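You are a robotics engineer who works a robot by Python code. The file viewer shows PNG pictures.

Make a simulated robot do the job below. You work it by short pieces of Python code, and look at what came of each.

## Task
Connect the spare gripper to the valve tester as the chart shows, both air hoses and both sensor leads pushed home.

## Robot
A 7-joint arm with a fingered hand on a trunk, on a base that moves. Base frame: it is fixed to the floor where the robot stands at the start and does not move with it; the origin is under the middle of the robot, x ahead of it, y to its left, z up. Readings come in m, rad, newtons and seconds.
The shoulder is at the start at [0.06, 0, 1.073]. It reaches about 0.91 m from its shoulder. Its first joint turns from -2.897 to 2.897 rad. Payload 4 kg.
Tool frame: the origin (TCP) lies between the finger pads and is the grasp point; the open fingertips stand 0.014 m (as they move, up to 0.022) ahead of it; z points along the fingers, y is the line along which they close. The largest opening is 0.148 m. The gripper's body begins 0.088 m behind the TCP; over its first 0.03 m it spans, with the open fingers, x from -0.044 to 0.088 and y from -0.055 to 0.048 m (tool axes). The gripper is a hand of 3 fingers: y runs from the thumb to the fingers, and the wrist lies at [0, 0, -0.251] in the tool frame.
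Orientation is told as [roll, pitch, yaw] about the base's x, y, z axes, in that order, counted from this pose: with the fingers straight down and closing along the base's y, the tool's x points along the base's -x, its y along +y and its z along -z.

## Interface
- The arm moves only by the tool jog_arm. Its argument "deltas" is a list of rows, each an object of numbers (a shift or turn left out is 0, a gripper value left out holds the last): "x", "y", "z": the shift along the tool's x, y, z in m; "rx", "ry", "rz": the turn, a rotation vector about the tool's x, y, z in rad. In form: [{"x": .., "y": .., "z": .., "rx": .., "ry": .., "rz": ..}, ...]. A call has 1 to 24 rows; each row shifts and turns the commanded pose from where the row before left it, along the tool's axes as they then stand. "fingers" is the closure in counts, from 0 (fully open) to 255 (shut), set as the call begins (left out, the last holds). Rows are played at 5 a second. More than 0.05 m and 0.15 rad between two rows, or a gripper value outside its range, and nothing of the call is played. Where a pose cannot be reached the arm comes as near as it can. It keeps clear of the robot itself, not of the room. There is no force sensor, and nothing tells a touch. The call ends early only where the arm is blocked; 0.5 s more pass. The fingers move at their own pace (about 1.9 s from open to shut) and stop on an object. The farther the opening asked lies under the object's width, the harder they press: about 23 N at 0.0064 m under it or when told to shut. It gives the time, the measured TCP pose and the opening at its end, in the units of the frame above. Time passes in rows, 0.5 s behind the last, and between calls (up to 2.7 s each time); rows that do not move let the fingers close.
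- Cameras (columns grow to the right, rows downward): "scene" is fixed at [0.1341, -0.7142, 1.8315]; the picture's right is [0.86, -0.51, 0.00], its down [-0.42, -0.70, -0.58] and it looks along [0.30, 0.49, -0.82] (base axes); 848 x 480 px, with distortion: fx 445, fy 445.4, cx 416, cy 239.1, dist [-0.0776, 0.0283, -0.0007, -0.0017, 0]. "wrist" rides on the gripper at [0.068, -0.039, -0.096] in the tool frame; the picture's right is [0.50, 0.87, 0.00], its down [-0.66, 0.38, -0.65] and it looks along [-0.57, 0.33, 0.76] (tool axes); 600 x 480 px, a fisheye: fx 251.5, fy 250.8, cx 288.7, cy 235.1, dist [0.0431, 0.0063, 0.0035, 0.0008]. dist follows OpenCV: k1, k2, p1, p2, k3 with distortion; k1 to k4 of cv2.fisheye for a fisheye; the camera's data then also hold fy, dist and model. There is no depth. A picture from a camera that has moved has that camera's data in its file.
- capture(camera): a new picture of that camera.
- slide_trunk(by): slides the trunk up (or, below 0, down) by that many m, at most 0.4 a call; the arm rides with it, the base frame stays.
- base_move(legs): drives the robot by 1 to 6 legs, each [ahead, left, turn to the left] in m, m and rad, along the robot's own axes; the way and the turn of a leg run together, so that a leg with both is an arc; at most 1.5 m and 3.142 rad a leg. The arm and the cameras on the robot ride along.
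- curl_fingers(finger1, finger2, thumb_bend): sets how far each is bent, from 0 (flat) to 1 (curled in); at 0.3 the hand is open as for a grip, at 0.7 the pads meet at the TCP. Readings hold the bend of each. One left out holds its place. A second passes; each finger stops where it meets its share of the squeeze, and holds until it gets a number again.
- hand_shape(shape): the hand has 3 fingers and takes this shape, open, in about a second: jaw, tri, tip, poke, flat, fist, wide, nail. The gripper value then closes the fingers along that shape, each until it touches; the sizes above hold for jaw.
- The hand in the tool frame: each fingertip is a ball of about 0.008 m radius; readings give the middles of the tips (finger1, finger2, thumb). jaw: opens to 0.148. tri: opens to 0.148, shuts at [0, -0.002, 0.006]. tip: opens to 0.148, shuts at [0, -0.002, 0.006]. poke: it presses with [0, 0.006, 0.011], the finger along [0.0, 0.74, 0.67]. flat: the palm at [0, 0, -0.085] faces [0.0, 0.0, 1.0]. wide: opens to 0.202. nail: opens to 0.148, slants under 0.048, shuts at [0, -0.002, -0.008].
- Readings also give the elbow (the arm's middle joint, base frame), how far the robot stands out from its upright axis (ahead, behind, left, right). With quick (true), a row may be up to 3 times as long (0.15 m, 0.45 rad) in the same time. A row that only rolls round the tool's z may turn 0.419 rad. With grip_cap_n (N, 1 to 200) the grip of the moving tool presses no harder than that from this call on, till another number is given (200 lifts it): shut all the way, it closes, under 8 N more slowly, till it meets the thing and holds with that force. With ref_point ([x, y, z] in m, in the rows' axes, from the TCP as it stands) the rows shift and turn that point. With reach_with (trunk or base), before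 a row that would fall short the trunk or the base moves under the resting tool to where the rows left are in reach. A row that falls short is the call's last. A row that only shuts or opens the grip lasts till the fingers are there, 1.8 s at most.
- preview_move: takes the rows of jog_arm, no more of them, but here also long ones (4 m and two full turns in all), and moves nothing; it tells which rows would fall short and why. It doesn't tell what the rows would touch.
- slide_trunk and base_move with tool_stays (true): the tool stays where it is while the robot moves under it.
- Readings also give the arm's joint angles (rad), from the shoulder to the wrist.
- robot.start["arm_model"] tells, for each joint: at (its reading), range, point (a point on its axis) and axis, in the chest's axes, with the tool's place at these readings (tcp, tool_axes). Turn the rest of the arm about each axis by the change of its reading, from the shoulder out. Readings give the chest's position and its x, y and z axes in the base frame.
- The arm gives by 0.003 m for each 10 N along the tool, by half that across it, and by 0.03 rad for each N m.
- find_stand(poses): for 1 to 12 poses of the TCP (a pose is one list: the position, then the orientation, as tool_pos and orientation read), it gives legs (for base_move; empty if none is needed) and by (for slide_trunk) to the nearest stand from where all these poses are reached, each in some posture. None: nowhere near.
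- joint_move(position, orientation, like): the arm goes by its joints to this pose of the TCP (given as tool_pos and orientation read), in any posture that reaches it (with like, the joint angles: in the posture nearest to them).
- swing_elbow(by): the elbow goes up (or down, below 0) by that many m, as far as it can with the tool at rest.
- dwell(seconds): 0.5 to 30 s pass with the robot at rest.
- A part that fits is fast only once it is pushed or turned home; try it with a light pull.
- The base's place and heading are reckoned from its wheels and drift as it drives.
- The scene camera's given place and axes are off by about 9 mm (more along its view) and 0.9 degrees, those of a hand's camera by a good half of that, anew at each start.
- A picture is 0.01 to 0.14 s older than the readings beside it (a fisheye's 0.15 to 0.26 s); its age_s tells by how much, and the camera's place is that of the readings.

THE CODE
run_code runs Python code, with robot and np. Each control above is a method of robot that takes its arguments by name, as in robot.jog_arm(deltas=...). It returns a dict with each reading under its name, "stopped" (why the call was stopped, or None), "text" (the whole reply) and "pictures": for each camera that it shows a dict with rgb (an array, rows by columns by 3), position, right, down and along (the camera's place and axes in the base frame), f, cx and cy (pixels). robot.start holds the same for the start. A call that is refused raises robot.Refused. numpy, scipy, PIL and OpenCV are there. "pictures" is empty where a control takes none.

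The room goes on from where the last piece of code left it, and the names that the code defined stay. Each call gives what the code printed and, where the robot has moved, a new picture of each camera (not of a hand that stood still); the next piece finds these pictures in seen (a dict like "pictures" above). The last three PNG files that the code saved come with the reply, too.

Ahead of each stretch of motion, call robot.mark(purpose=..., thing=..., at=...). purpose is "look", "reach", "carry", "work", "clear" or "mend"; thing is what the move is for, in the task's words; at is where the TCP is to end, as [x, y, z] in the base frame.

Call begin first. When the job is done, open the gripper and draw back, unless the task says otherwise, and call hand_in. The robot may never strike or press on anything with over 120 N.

Request:
begin()

```text
The code runs in /workdir/runs/start0.
t: 0.0
tool_pos: [0.1892, -0.2675, 1.1983]
orientation: [0.0, 0.001, 0.002]
gripper_width: 0.1478
shape: jaw
bend: [0.3, 0.3, 0.3]
fingertips: [[0.0718, 0.0415, 0.0064], [-0.0706, 0.0408, 0.0056], [-0.0001, -0.0821, 0.0058]]
joint angles: [-0.101, -0.365, -0.881, 1.747, -0.279, 1.63, -2.334]
elbow: [-0.0335, -0.0372, 1.3956]
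trunk travel left (down, up): [-0.508, 0.082]
robot x, y, heading: [0.0005, 0.0024, -0.003]
stands out: [0.272, 0.285, 0.309, 0.358]
chest position: [0.0008, 0.0002, 1.0734]
chest axes: [[1.0, 0.0, 0.0001], [0.0, 1.0, 0.0], [-0.0001, 0.0, 1.0]]
at 0 s; pictures: scene, wrist
```

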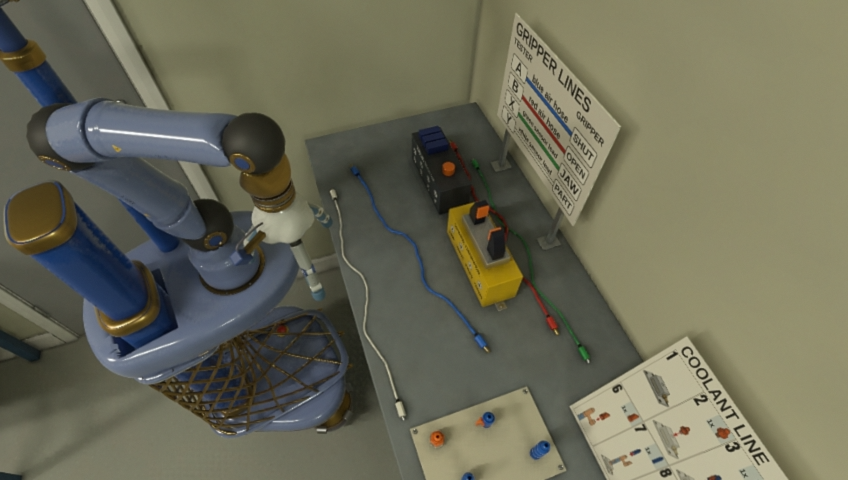

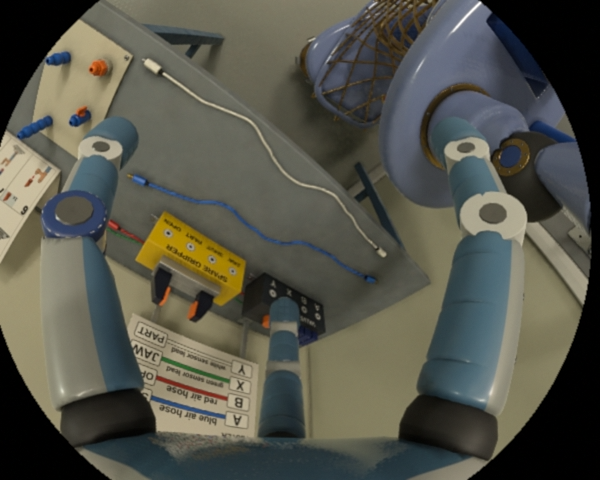

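```python
import numpy as np, cv2
from PIL import Image
s=robot.start
for k,v in s.items():
    if k not in('pictures','text'): print(k, v)
for c,p in s['pictures'].items():
    print(c,{k:v for k,v in p.items() if k!='rgb'})
def crop(rgb,x0,y0,x1,y1,sc,name):
    im=Image.fromarray(rgb[y0:y1,x0:x1]).resize((int((x1-x0)*sc),int((y1-y0)*sc)),Image.BICUBIC); im.save(name)
P0=s['pictures']
crop(P0['scene']['rgb'],300,90,620,440,3.2,'a.png')
crop(P0['scene']['rgb'],480,0,640,240,4.5,'b.png')
crop(P0['wrist']['rgb'],90,150,410,440,3.5,'c.png')
```

```text
stopped None
t 0.0
tool_pos [0.1892, -0.2675, 1.1983]
orientation [0.0, 0.001, 0.002]
gripper_width 0.1478
shape jaw
bend [0.3, 0.3, 0.3]
fingertips [[0.0718, 0.0415, 0.0064], [-0.0706, 0.0408, 0.0056], [-0.0001, -0.0821, 0.0058]]
joint angles [-0.101, -0.365, -0.881, 1.747, -0.279, 1.63, -2.334]
elbow [-0.0335, -0.0372, 1.3956]
trunk travel left (down, up) [-0.508, 0.082]
robot x, y, heading [0.0005, 0.0024, -0.003]
stands out [0.272, 0.285, 0.309, 0.358]
chest position [0.0008, 0.0002, 1.0734]
chest axes [[1.0, 0.0, 0.0001], [0.0, 1.0, 0.0], [-0.0001, 0.0, 1.0]]
arm_model {'at': [-0.10175, -0.36495, -0.88139, 1.74742, -0.27943, 1.63014, -2.33403], 'range': [[-2.86234, 2.86234], [-1.46608, 2.05949], [-2.56563, 2.56563], [0.03491, 2.56563], [-2.86234, 2.86234], [-2.00713, 2.00713], [-3.00197, 3.00197]], 'point': [[0.06, 0.0, -0.1617], [0.0601, 0.0, 0.0002], [0.0242, -0.0037, 0.0945], [-0.035, -0.038, 0.3229], [0.0312, -0.1153, 0.3641], [0.1899, -0.267, 0.3772], [0.1899, -0.267, 0.3072]], 'axis': [[-0.0001, 0.0, -1.0], [-0.1016, 0.9948, 0.0], [-0.3551, -0.0363, 0.9341], [0.6524, 0.7061, 0.2754], [0.7215, -0.6899, 0.0594], [0.6911, 0.7228, 0.0], [0.0, 0.0, -1.0]], 'slides': [False, False, False, False, False, False, False], 'tcp':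 [0.1899, -0.267, 0.1265], 'tool_axes': [[-1.0, -0.0002, 0.0], [-0.0002, 1.0, 0.0], [0.0, 0.0, -1.0]]}
scene {'position': array([ 0.1341, -0.7142,  1.8315]), 'right': array([ 0.8573, -0.5148,  0.    ]), 'down': array([-0.4205, -0.7003, -0.5768]), 'along': array([ 0.297 ,  0.4945, -0.8169]), 'f': 445.0, 'cx': 416.0, 'cy': 239.1, 'fy': 445.4, 'dist': array([-0.0776,  0.0283, -0.0007, -0.0017,  0.    ]), 'model': 'radial', 'age_s': 0.041}
wrist {'position': array([ 0.1215, -0.3061,  1.2972]), 'right': array([-4.999e-01,  8.661e-01,  1.000e-04]), 'down': array([0.6554, 0.3783, 0.6537]), 'along': array([ 0.5662,  0.3269, -0.7567]), 'f': 251.5, 'cx': 288.7, 'cy': 235.1, 'fy': 250.8, 'dist': array([0.0431, 0.0063, 0.0035, 0.0008]), 'model': 'fisheye', 'age_s': 0.212}
at 0 s; pictures: a.png, b.png, c.png
```

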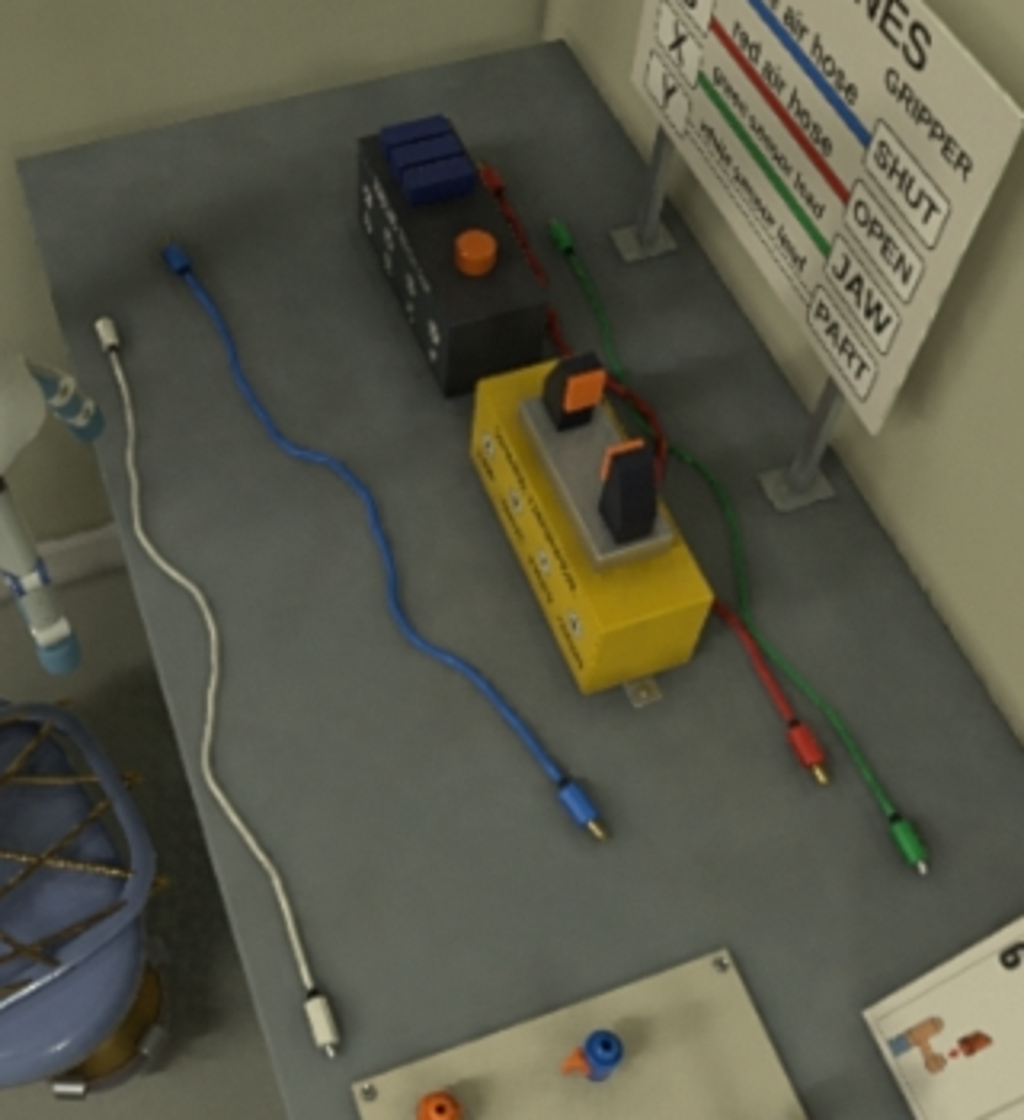

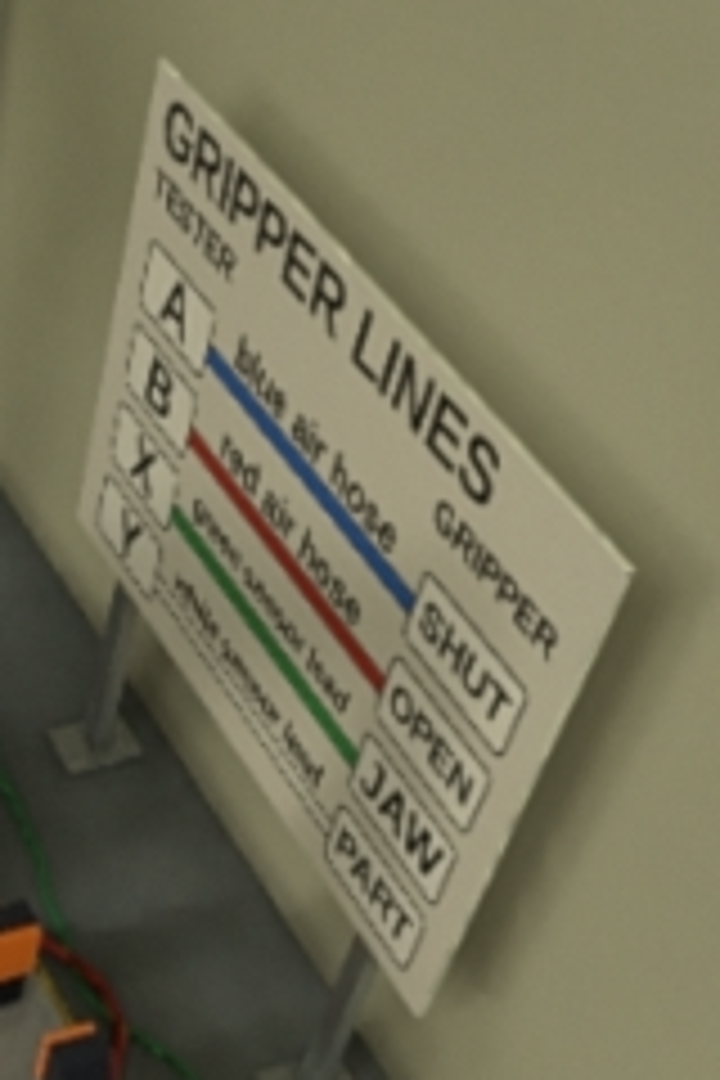

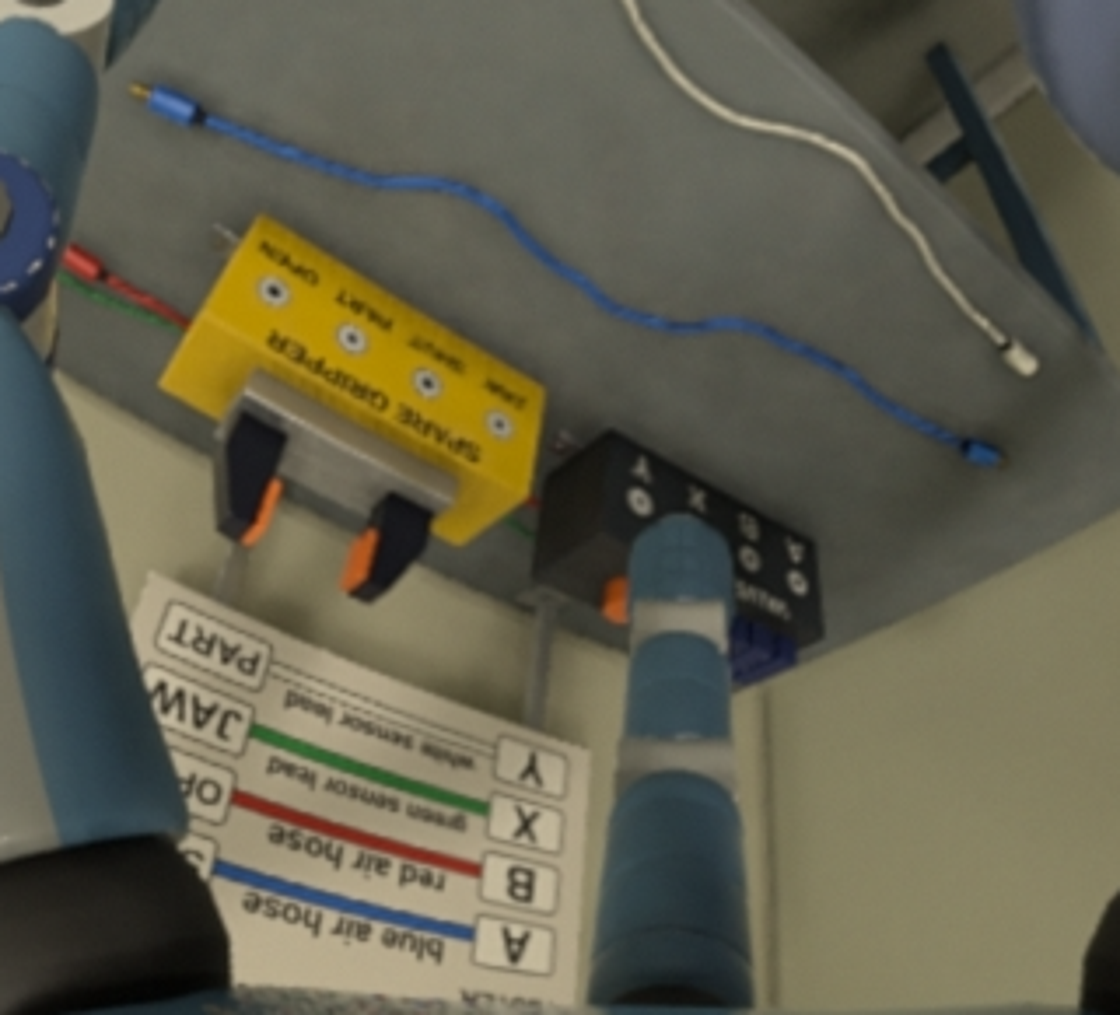

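```python
from scipy.spatial.transform import Rotation as Rot
def K(p): return np.array([[p['f'],0,p['cx']],[0,p['fy'],p['cy']],[0,0,1.]])
def Rc(p): return np.array([p['right'],p['down'],p['along']],float)
def ray(p,u,v):
    pt=np.array([[[u,v]]],float)
    if p['model']=='fisheye':
        x=(u-p['cx'])/p['f'];y=(v-p['cy'])/p['fy'];r=np.hypot(x,y);k=p['dist'];th=r
        for i in range(30):
            th-= (th*(1+k[0]*th**2+k[1]*th**4+k[2]*th**6+k[3]*th**8)-r)/(1+3*k[0]*th**2+5*k[1]*th**4+7*k[2]*th**6+9*k[3]*th**8)
        d=np.array([np.sin(th)*x/max(r,1e-9),np.sin(th)*y/max(r,1e-9),np.cos(th)])
    else:
        n=cv2.undistortPoints(pt,K(p),np.array(p['dist'],float))[0,0]; d=np.array([n[0],n[1],1.])
    d=Rc(p).T@d
    return np.array(p['position'],float),d/np.linalg.norm(d)
def proj(p,X):
    X=np.atleast_2d(np.array(X,float)); c=(X-np.array(p['position']))@Rc(p).T
    if p['model']=='fisheye':
        r=np.hypot(c[:,0],c[:,1]);th=np.arctan2(r,c[:,2]);k=p['dist']
        td=th*(1+k[0]*th**2+k[1]*th**4+k[2]*th**6+k[3]*th**8)
        o=np.stack([p['cx']+p['f']*td*c[:,0]/np.maximum(r,1e-9),p['cy']+p['fy']*td*c[:,1]/np.maximum(r,1e-9)],1)
    else:
        o=cv2.projectPoints(c,np.zeros(3),np.zeros(3),K(p),np.array(p['dist'],float))[0][:,0]
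    return o if len(o)>1 else o[0]
def tri(obs):
    A=np.zeros((3,3));b=np.zeros(3);rs=[]
    for p,u,v in obs:
        o,d=ray(p,u,v);M=np.eye(3)-np.outer(d,d);A+=M;b+=M@o;rs.append((o,M))
    X=np.linalg.solve(A,b)
    return X,[round(float(np.linalg.norm(M@(X-o))),4) for o,M in rs]
def onz(p,u,v,z):
    o,d=ray(p,u,v);return o+d*(z-o[2])/d[2]
np.set_printoptions(precision=4,suppress=True,linewidth=160)
S=P0['scene'];W=P0['wrist']
def sa(x,y): return (S,300+(x+.5)/3.2-.5,90+(y+.5)/3.2-.5)
def wc(x,y): return (W,90+(x+.5)/3.5-.5,150+(y+.5)/3.5-.5)
pts={'OPEN':(sa(574,625),wc(273,291)),'PART':(sa(543,562),wc(351,339)),'SHUT':(sa(515,501),wc(427,382)),'JAW':(sa(488,445),wc(499,424)),
'Y':(sa(434,331),wc(639,501)),'A':(sa(367,194),wc(797,582)),
'blue R':(sa(578,805),wc(174,105)),'blue L':(sa(177,260),wc(982,452)),'white L':(sa(107,333),wc(1020,359)),
'white R':(sa(321,1020),(W,152.5,66)),'red R':(sa(805,746),wc(82,263)),
'ycorner bot R':(sa(586,692),wc(262,213)),'ycorner top R':(sa(598,627),wc(160,384)),'table corner':(sa(18,160),(W,430,283))}
for k,o in pts.items(): print(k,*tri(o))
```

```text
OPEN [ 0.5137 -0.3619  0.9362] [0.0049, 0.0049]
PART [ 0.5241 -0.3082  0.9385] [0.0052, 0.0052]
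SHUT [ 0.5366 -0.2542  0.9382] [0.0066, 0.0066]
JAW [ 0.5482 -0.2008  0.9392] [0.0068, 0.0068]
Y [ 0.5745 -0.0844  0.9404] [0.0091, 0.0091]
A [0.6119 0.079  0.9397] [0.0117, 0.0117]
blue R [ 0.4533 -0.4604  0.8883] [0.0036, 0.0036]
blue L [0.4468 0.1366 0.8979] [0.0087, 0.0087]
white L [0.3535 0.0805 0.9088] [0.0087, 0.0087]
white R [ 0.2291 -0.4924  0.8868] [0.0002, 0.0002]
red R [ 0.6195 -0.511   0.8863] [0.0056, 0.0056]
ycorner bot R [ 0.5108 -0.3913  0.8822] [0.0054, 0.0054]
ycorner top R [ 0.4949 -0.398   1.03  ] [0.0071, 0.0071]
table corner [0.3858 0.3577 0.8761] [0.0117, 0.0117]
at 0 s; pictures: none, as the robot has not moved
```

```python
def cap(cam,n=1):
    ims=[]
    for i in range(n):
        r=robot.capture(camera=cam); p=r['pictures'][cam]; ims.append(p['rgb'].astype(float))
    p=dict(p); p['rgb']=np.mean(ims,0).round().astype(np.uint8); p['r']={k:v for k,v in r.items() if k!='pictures'}
    return p
S0=cap('scene',6); W0=cap('wrist',6)
print(W0['r'])
def tile(lst,name,sz=400,cols=3,gain=1.0):
    ts=[]
    for rgb,u,v,h in lst:
        M=np.array([[2*h/sz,0,u-h],[0,2*h/sz,v-h]])
        t=cv2.warpAffine(rgb,M,(sz,sz),flags=cv2.INTER_CUBIC|cv2.WARP_INVERSE_MAP)
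        ts.append(np.clip(t*gain,0,255).astype(np.uint8))
    while len(ts)%cols: ts.append(np.zeros_like(ts[0]))
    Image.fromarray(np.vstack([np.hstack(ts[i:i+cols]) for i in range(0,len(ts),cols)])).save(name)
r=S0['rgb'];w=W0['rgb']
tile([(r,400,409,20),(r,481,342,20),(r,552,323,20),(r,583,353,20),(r,355,171,20),(r,334,194,20),(w,152,66,20),(w,139,180,20),(r,463,155,20)],'a.png',gain=1.3)
crop(r,220,130,360,320,6,'b.png')
crop(w,0,0,600,480,2,'c.png')
```

```text
{'stopped': None, 'text': 'taken', 'taken': ''}
at 0 s; pictures: a.png, b.png, c.png
```

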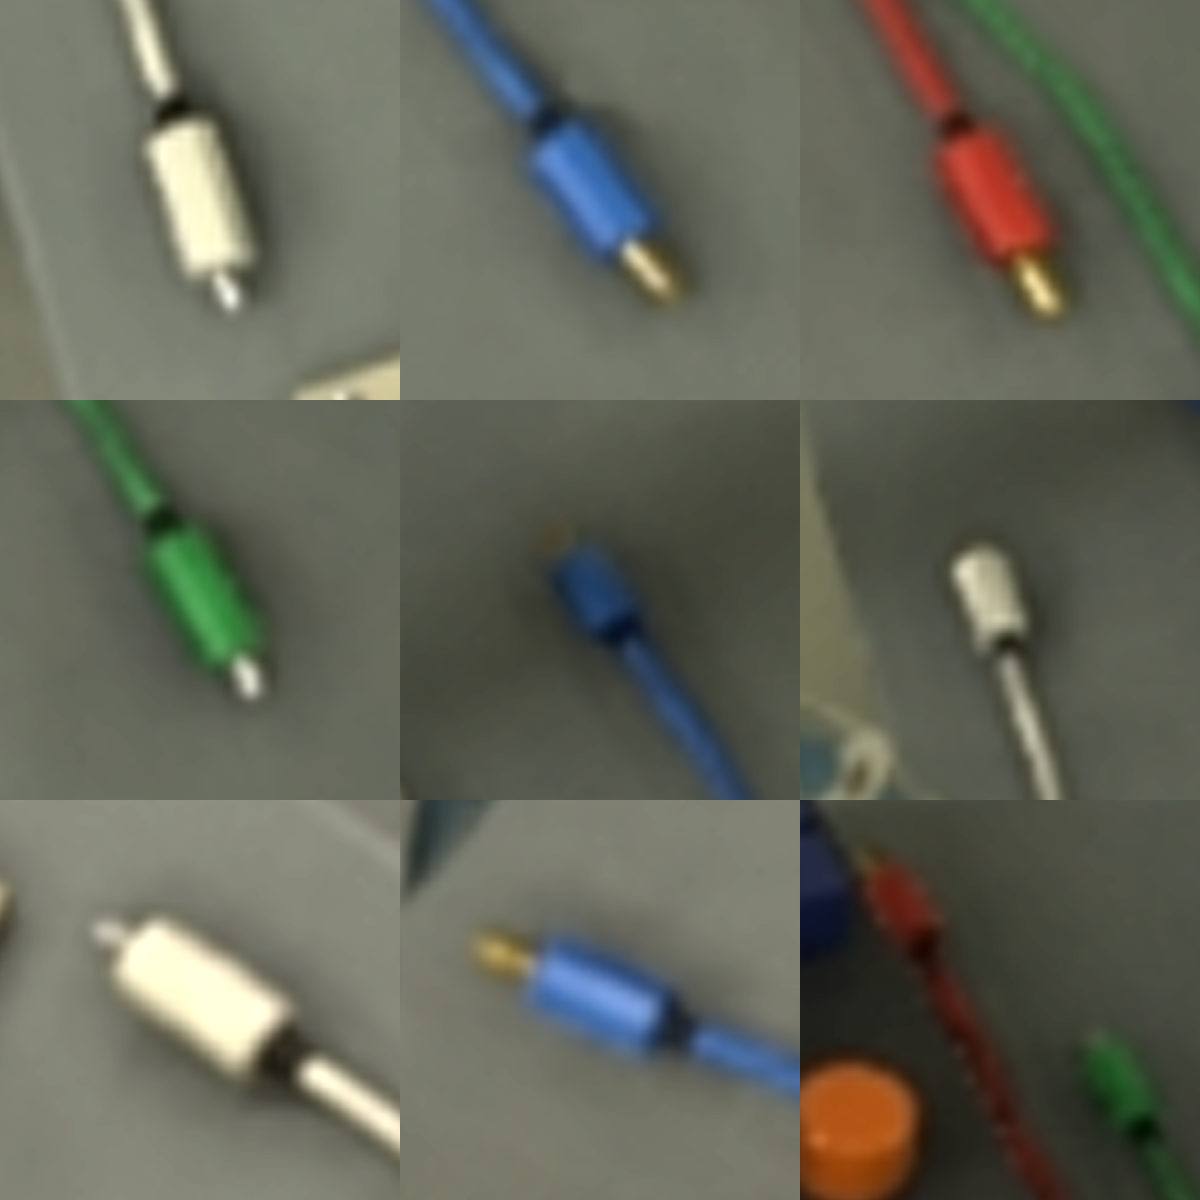

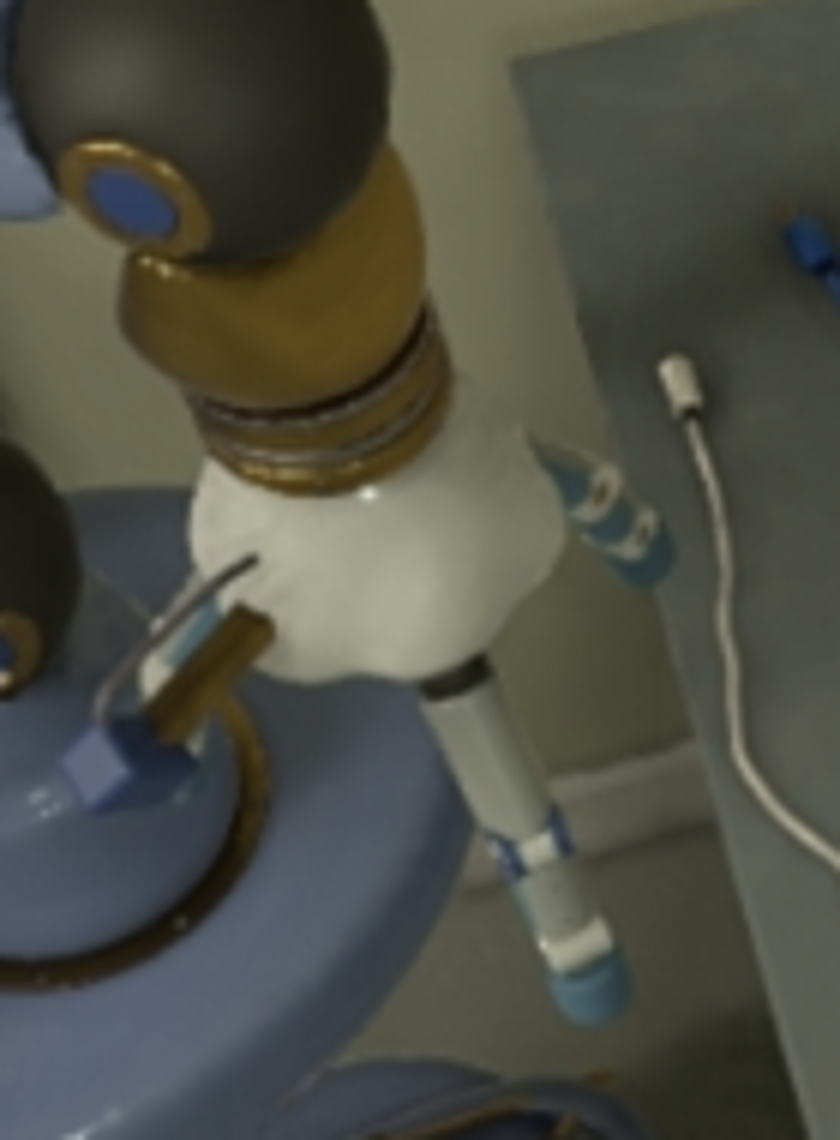

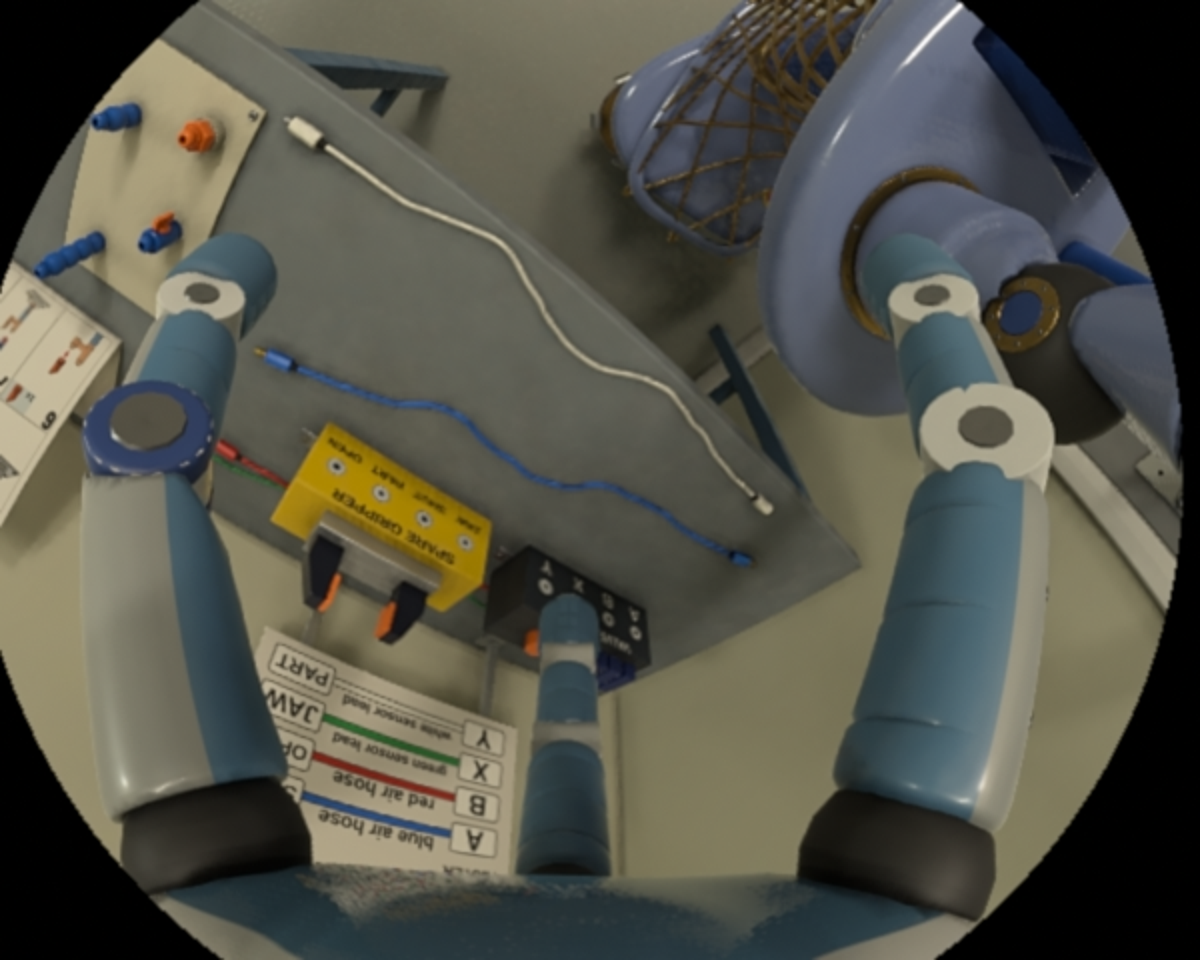

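```python
R0=np.diag([-1.,1,-1])
def Rtool(o): return Rot.from_euler('xyz',o).as_matrix()@R0
def ori(R): return Rot.from_matrix(R@R0.T).as_euler('xyz')
Rt=Rtool(s['orientation']);pt=np.array(s['tool_pos'])
print('cam in tool',Rt.T@(W['position']-pt),Rc(W)@Rt)
tips=np.array(s['fingertips'])
def circ(p,C,r,n=40):
    v=C-np.array(p['position']);d=np.linalg.norm(v);v/=d;a=np.cross(v,[0.3,.5,.81]);a/=np.linalg.norm(a);b=np.cross(v,a)
    t=np.linspace(0,2*np.pi,n);rr=r*d/np.sqrt(d*d-r*r)
    return proj(p,C+rr*(np.outer(np.cos(t),a)+np.outer(np.sin(t),b)))
def view(p,x0,y0,x1,y1,sc,name,lines=[],dots=[],gain=1.0,grid=0,gamma=1.0):
    M=np.array([[1/sc,0,x0],[0,1/sc,y0]])
    im=cv2.warpAffine(p['rgb'],M,(int((x1-x0)*sc),int((y1-y0)*sc)),flags=cv2.INTER_CUBIC|cv2.WARP_INVERSE_MAP)
    im=np.clip(255*(im/255.*gain)**gamma,0,255).astype(np.uint8).copy()
    f=lambda q:np.round((np.atleast_2d(q)-[x0,y0])*sc*16).astype(np.int32)
    for L in lines:
        col=(255,0,255)
        if isinstance(L,tuple): L,col=L
        cv2.polylines(im,[f(L)],False,col,1,cv2.LINE_AA,4)
    for d in dots:
        for q in f(d): cv2.circle(im,tuple(int(a) for a in q),40,(255,0,0),-1,cv2.LINE_AA,4)
    if grid:
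        for x in range(int(np.ceil(x0/grid))*grid,int(x1),grid):
            X=int((x-x0)*sc);cv2.line(im,(X,0),(X,8),(255,255,0),1);cv2.putText(im,str(x),(X+2,20),0,.4,(255,255,0),1)
        for y in range(int(np.ceil(y0/grid))*grid,int(y1),grid):
            Y=int((y-y0)*sc);cv2.line(im,(0,Y),(8,Y),(255,255,0),1);cv2.putText(im,str(y),(10,Y+4),0,.4,(255,255,0),1)
    if name: Image.fromarray(im).save(name)
    return im
T=[pt+Rt@t for t in tips]
print([proj(W0,t) for t in T],[proj(S0,t) for t in T])
view(W0,30,80,560,460,2.4,'a.png',[circ(W0,t,.008) for t in T],grid=20)
view(S0,220,180,360,320,7,'b.png',[circ(S0,t,.008) for t in T],grid=10)
```

```text
cam in tool [ 0.0679 -0.0385 -0.0988] [[ 0.4982  0.8671  0.0004]
 [-0.6555  0.377  -0.6544]
 [-0.5676  0.3258  0.7561]]
[array([438.2961, 148.7594]), array([288.4153, 305.0324]), array([138.4473, 150.7118])] [array([261.3774, 258.9467]), array([336.4205, 224.7506]), array([329.4449, 294.6353])]
at 0 s; pictures: a.png, b.png
```

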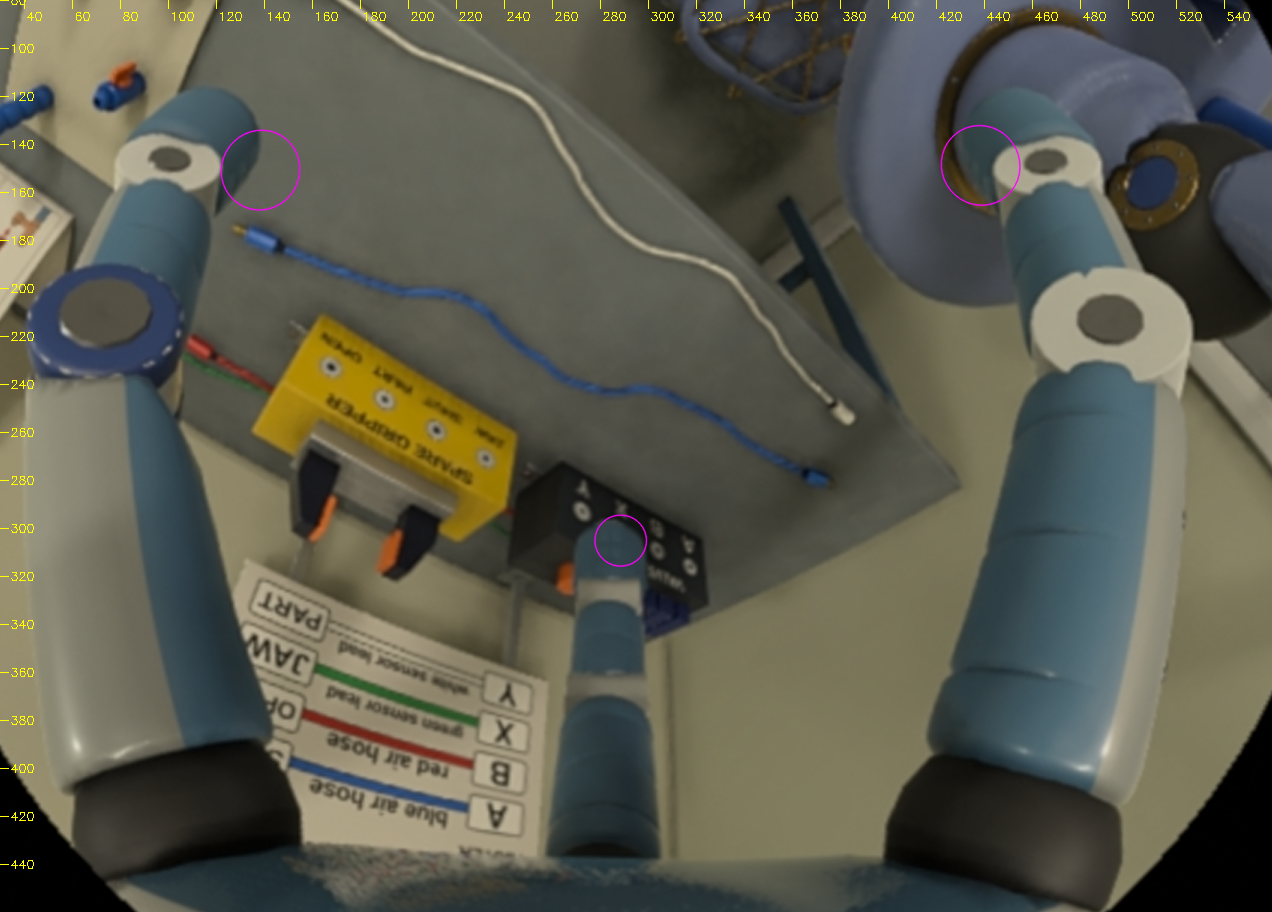

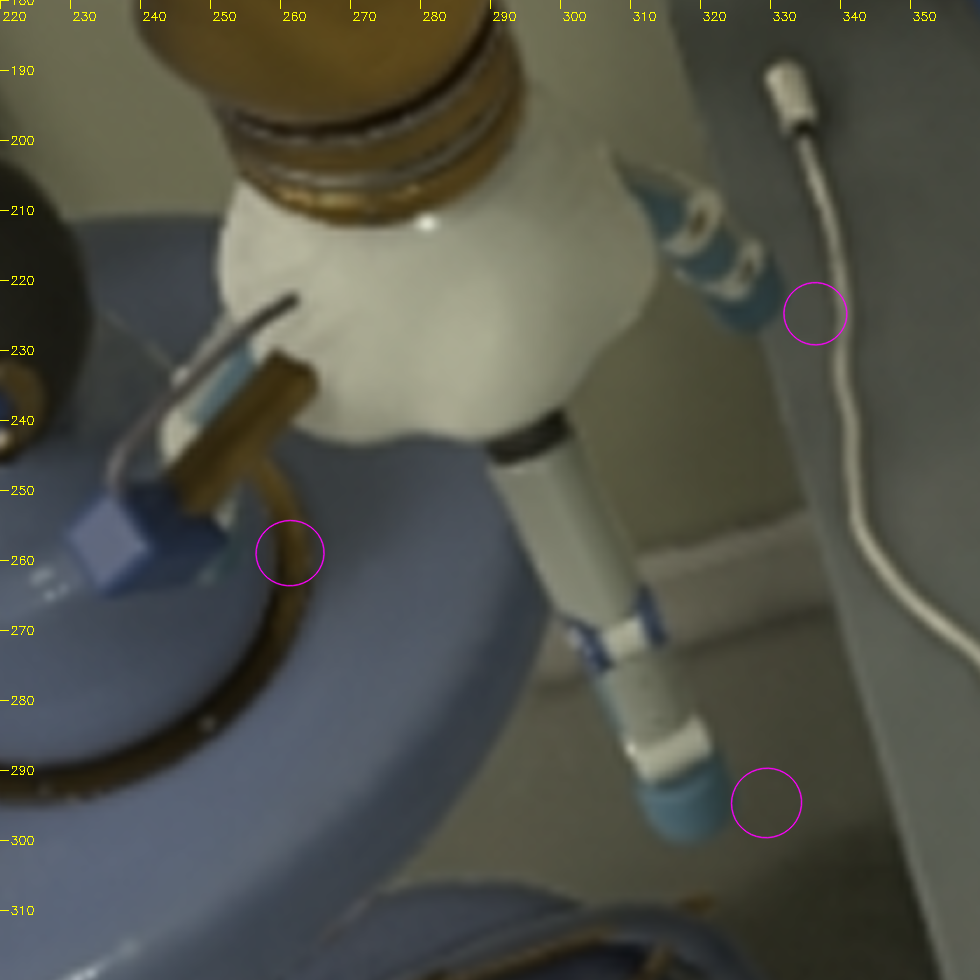

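```python
from scipy.interpolate import CubicSpline, PchipInterpolator
from scipy.spatial.transform import Slerp
AM=s['arm_model']
def fk(r):
    q=np.array(r['joint angles']);R=np.eye(3);t=np.zeros(3)
    for i in range(7):
        Ri=Rot.from_rotvec(np.array(AM['axis'][i])/np.linalg.norm(AM['axis'][i])*(q[i]-AM['at'][i])).as_matrix();c=np.array(AM['point'][i])
        t=t+R@(c-Ri@c);R=R@Ri
    p=R@np.array(AM['tcp'])+t;Rr=R@np.array(AM['tool_axes']).T
    C=np.array(r['chest axes']).T
    return np.array(r['chest position'])+C@p,C@Rr
def Rg(yaw,tilt=0,roll=0):
    # yaw: azimuth of tool -x (plug pin direction); tilt: hand leans back over the cable; roll about the plug axis (deg)
    return Rot.from_euler('ZXY',[yaw,roll,-tilt],degrees=True).as_matrix()@R0
cmd={'p':np.array([0.1896,-0.2672,1.1995]),'R':R0.copy()}
last=s;LOG=[]
def mkrows(poses,p0=None,Ra=None):
    p=cmd['p'].copy() if p0 is None else p0;R=cmd['R'].copy() if Ra is None else Ra;rows=[]
    for P,Q in poses:
        d=R.T@(P-p);rv=Rot.from_matrix(R.T@Q).as_rotvec()
        rows.append(dict(zip(['x','y','z','rx','ry','rz'],[float(a) for a in (*d,*rv)])));p,R=P,Q
    return rows
def path(wps,v=0.04,w=0.12,nmin=2,ease=True):
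    P=[cmd['p']]+[np.array(a,float) for a,b in wps];Q=[cmd['R']]
    for a,b in wps: Q.append(Q[-1] if b is None else b)
    seg=[max(np.linalg.norm(P[i+1]-P[i])/v,Rot.from_matrix(Q[i].T@Q[i+1]).magnitude()/w,1e-3) for i in range(len(P)-1)]
    t=np.r_[0,np.cumsum(seg)]
    f=PchipInterpolator(t,np.array(P)) if len(P)>2 else (lambda x:P[0]+(P[1]-P[0])*x/t[-1])
    sl=Slerp(t,Rot.from_matrix(np.array(Q)))
    n=max(nmin,int(np.ceil(t[-1]))+(2 if ease and t[-1]>2 else 0))
    while True:
        wt=np.ones(n)
        if ease and n>=4: wt[0]=wt[-1]=.35;wt[1]=wt[-2]=.75
        ts=np.minimum(np.cumsum(wt)/wt.sum()*t[-1],t[-1])
        poses=[(np.array(f(x)),sl(x).as_matrix()) for x in ts]
        rows=mkrows(poses)
        if all(np.linalg.norm([r['x'],r['y'],r['z']])<0.0495 and np.linalg.norm([r['rx'],r['ry'],r['rz']])<0.148 for r in rows): return poses
        n+=1
def rep(r):
    global last
    if 'tool_pos' in r: last=r
    pf,Rf=fk(r);Rm=Rtool(r['orientation'])
    print('t',r['t'],'stopped',r['stopped'],'pos',r['tool_pos'],'meas-cmd mm',np.round((np.array(r['tool_pos'])-cmd['p'])*1e3,1),'fk-cmd',np.round((pf-cmd['p'])*1e3,1),'rot err deg',np.round(np.degrees(Rot.from_matrix(Rm@cmd['R'].T).as_rotvec()),2))
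    print('  q',r['joint angles'],'bend',r['bend'],'tips',r['fingertips'],'w',r['gripper_width'])
def play(poses,**kw):
    for i in range(0,len(poses),24):
        ch=poses[i:i+24]
        r=robot.jog_arm(deltas=mkrows(ch),**kw);kw.pop('fingers',None)
        cmd['p'],cmd['R']=ch[-1][0].copy(),ch[-1][1].copy()
        rep(r)
        if r['stopped']: print(r['text']);break
    return r
def prev(poses):
    if len(poses)>24: poses=[poses[i] for i in np.round(np.linspace(0,len(poses)-1,24)).astype(int)]
    r=robot.preview_move(deltas=mkrows(poses));print(r['text']);return r
V={}
def snap(name,n=3):
    w=cap('wrist',n);sc=cap('scene',n)
    V[name]={'w':w,'s':sc,'r':{k:v for k,v in last.items() if k!='pictures'},'cp':cmd['p'].copy(),'cR':cmd['R'].copy()}
    return w,sc
V['v0']={'w':W0,'s':S0,'r':{k:v for k,v in s.items() if k!='pictures'},'cp':cmd['p'].copy(),'cR':cmd['R'].copy()}
print(fk(s))
a=onz(S0,475.7,335.2,.888);b=onz(S0,488,351.5,.888);print(a,b,np.degrees(np.arctan2(*(b-a)[1::-1])))
print(Rg(-75,20)[:,2],ori(Rg(-75,20)))
ps=path([([0.34,-0.35,1.11],Rg(-35,10)),([0.44,-0.45,1.0],Rg(-75,20)),([0.45,-0.46,.9],Rg(-75,20))]);print(len(ps));r=prev(ps)
```

```text
(array([ 0.1907, -0.2669,  1.2001]), array([[-1.    ,  0.0003,  0.0009],
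       [ 0.0003,  1.    , -0.0002],
       [-0.0009, -0.0002, -1.    ]]))
[ 0.4561 -0.4408  0.888 ] [ 0.4572 -0.4867  0.888 ] -88.65462497863668
[ 0.0885 -0.3304 -0.9397] [-0.     -0.3491 -1.309 ]
16
every row is in reach
fingertips at the last pose, as now bent (base frame): [[0.473, -0.387, 0.87], [0.508, -0.516, 0.919], [0.371, -0.483, 0.895]]
at 0 s; pictures: scene, wrist
```

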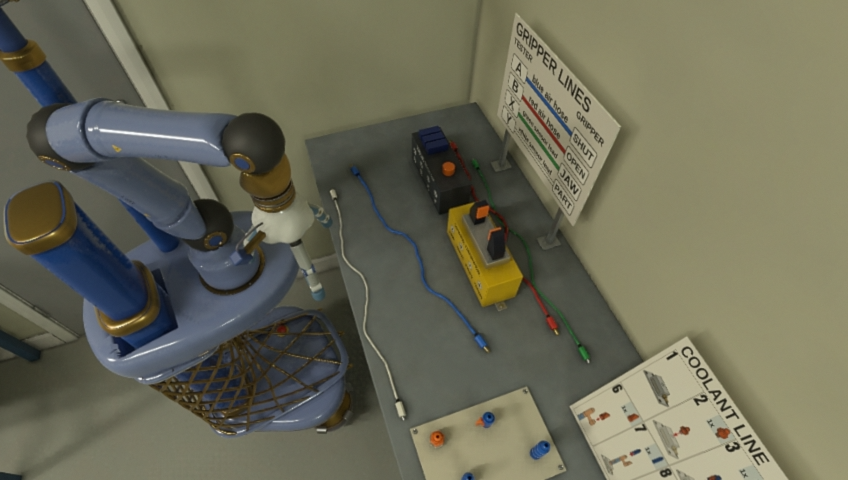

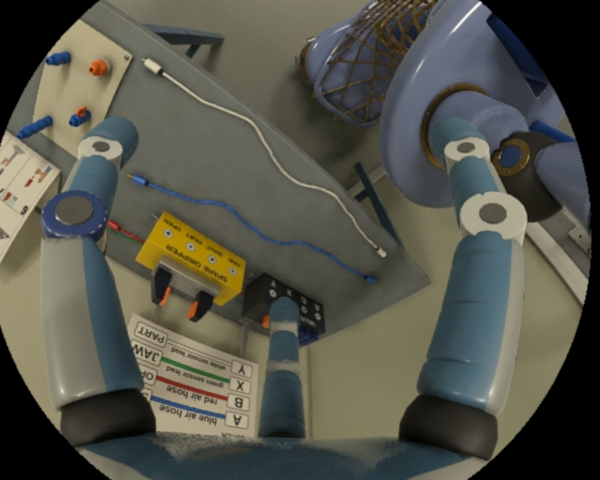

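```python
robot.mark(purpose='reach',thing='blue air hose, plug at the gripper end',at=[0.455,-0.46,0.895])
r=play(path([([0.35,-0.365,1.085],Rg(-48,10))]),fingers=90)
w,sc=snap('v1')
view(w,0,0,600,480,2,'a.png',grid=20)
```

```text
t 2.5 stopped None pos [0.3518, -0.3643, 1.0845] meas-cmd mm [ 1.8  0.7 -0.5] fk-cmd [ 0.1  0.6 -0.4] rot err deg [ 0.06 -0.02  0.34]
  q [0.051, 0.347, -1.075, 1.684, 0.382, 1.136, -1.948] bend [0.44, 0.44, 0.45] tips [[0.0478, 0.0277, 0.006], [-0.0476, 0.0284, 0.006], [-0.0004, -0.0557, 0.0061]] w 0.0957
at 3 s; pictures: scene, wrist, a.png
```

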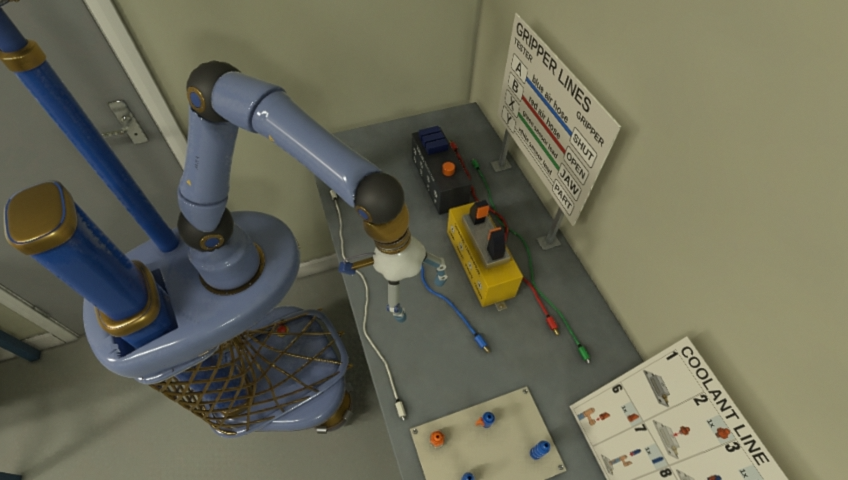

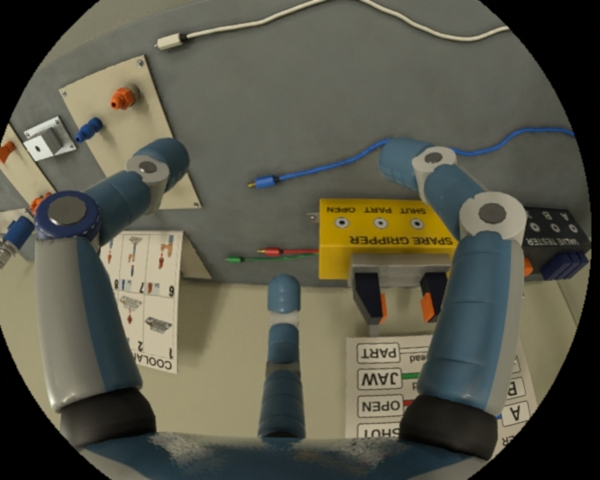

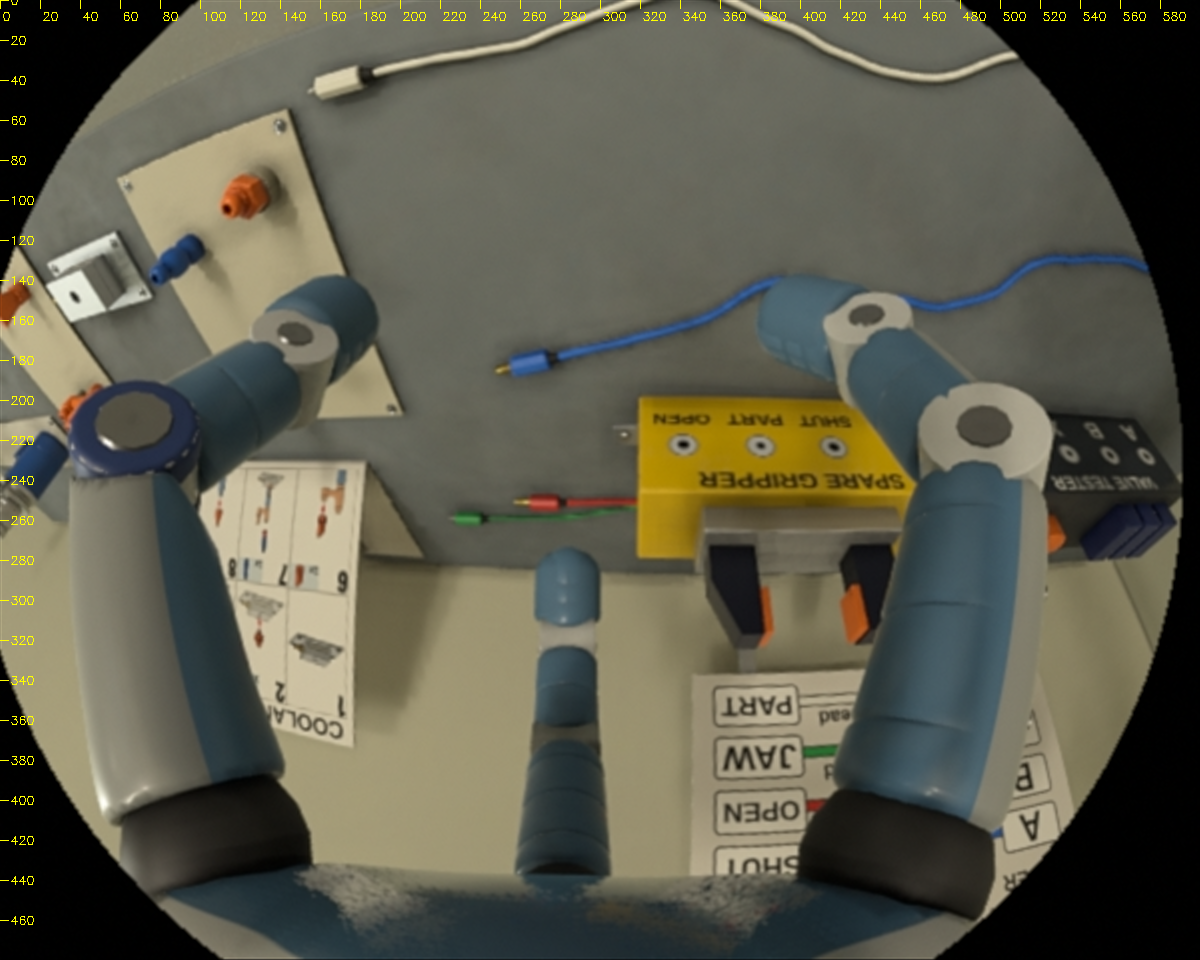

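```python
def tiles(lst,name,h=12,sz=240,cols=5,gain=1.0,gamma=1.0):
    ts=[]
    for it in lst:
        p,u,v,lab=it[:4]
        M=np.array([[2*h/sz,0,u-h],[0,2*h/sz,v-h]])
        t=cv2.warpAffine(p['rgb'],M,(sz,sz),flags=cv2.INTER_CUBIC|cv2.WARP_INVERSE_MAP)
        t=np.clip(255*(t/255.*gain)**gamma,0,255).astype(np.uint8).copy();c=sz//2
        for a,b in(((c-14,c),(c-4,c)),((c+4,c),(c+14,c)),((c,c-14),(c,c-4)),((c,c+4),(c,c+14))): cv2.line(t,a,b,(255,0,255),1)
        cv2.putText(t,'%s %.1f,%.1f'%(lab,u,v),(3,12),0,.4,(0,255,255),1);t[-1]=0;t[:,-1]=0
        ts.append(t)
    while len(ts)%cols: ts.append(np.zeros_like(ts[0]))
    Image.fromarray(np.vstack([np.hstack(ts[i:i+cols]) for i in range(0,len(ts),cols)])).save(name)
def getp(k): 
    a,b=k.split('.');return V[a][b]
OB={'v0.s':{'OPEN':(479,285),'PART':(469.3,265.3),'SHUT':(460.5,246.3),'JAW':(452,228.7),'Y':(435.3,193),'X':(428,178),'B':(421,163.7),'A':(414.3,150.3),
 'pl1':(410,428.3),'pl2':(526.7,386.7),'yb':(482.7,306),'yt':(486.5,285.5),'ytb':(522.3,276),'ch1':(516,13),'ch2':(621,126.5),'ch3':(573.3,226),'ch4':(497.5,114),'tc':(305.3,139.7),'bb':(475.7,335.3),'wb':(397.3,400),'bolt':(501.7,306.3),'cc1':(569.7,406.5),'cc2':(687.5,336)},
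'v0.w':{'OPEN':(167.7,232.8),'PART':(190,246.5),'SHUT':(211.7,258.8),'JAW':(232.2,270.8),'Y':(272.2,292.8),'B':(304,309),'A':(317.4,316),
 'pl1':(132.7,54.7),'yb':(164.5,210.5),'ytb':(135.3,259.3),'ch3':(132.5,313.3),'ch4':(258,363.5),'tc':(430,283),'bb':(146.7,183),'wb':(160.5,72),'bolt':(153.5,216.5)},
'v1.w':{'OPEN':(341.3,222),'PART':(380,222.5),'SHUT':(416.5,223.3),'X':(534.5,227),'B':(556,227.7),'A':(573,228),
 'pl1':(143.7,54.3),'pl2':(201.3,207.3),'yb':(319.3,198),'yt':(319,244),'ytb':(318.5,278),'ch3':(346.3,337),'bb':(276.5,179),'wb':(183,37.5),'bolt':(312,217.5),'cc1':(182.5,230.5),'cc2':(176.5,373)}}
for k,n in zip(OB,['a.png','b.png','c.png']):
    tiles([(getp(k),u,v,l) for l,(u,v) in OB[k].items()],n,h=10,sz=200,cols=6,gamma=.8)
```

```text
at 3 s; pictures: a.png, b.png, c.png
```

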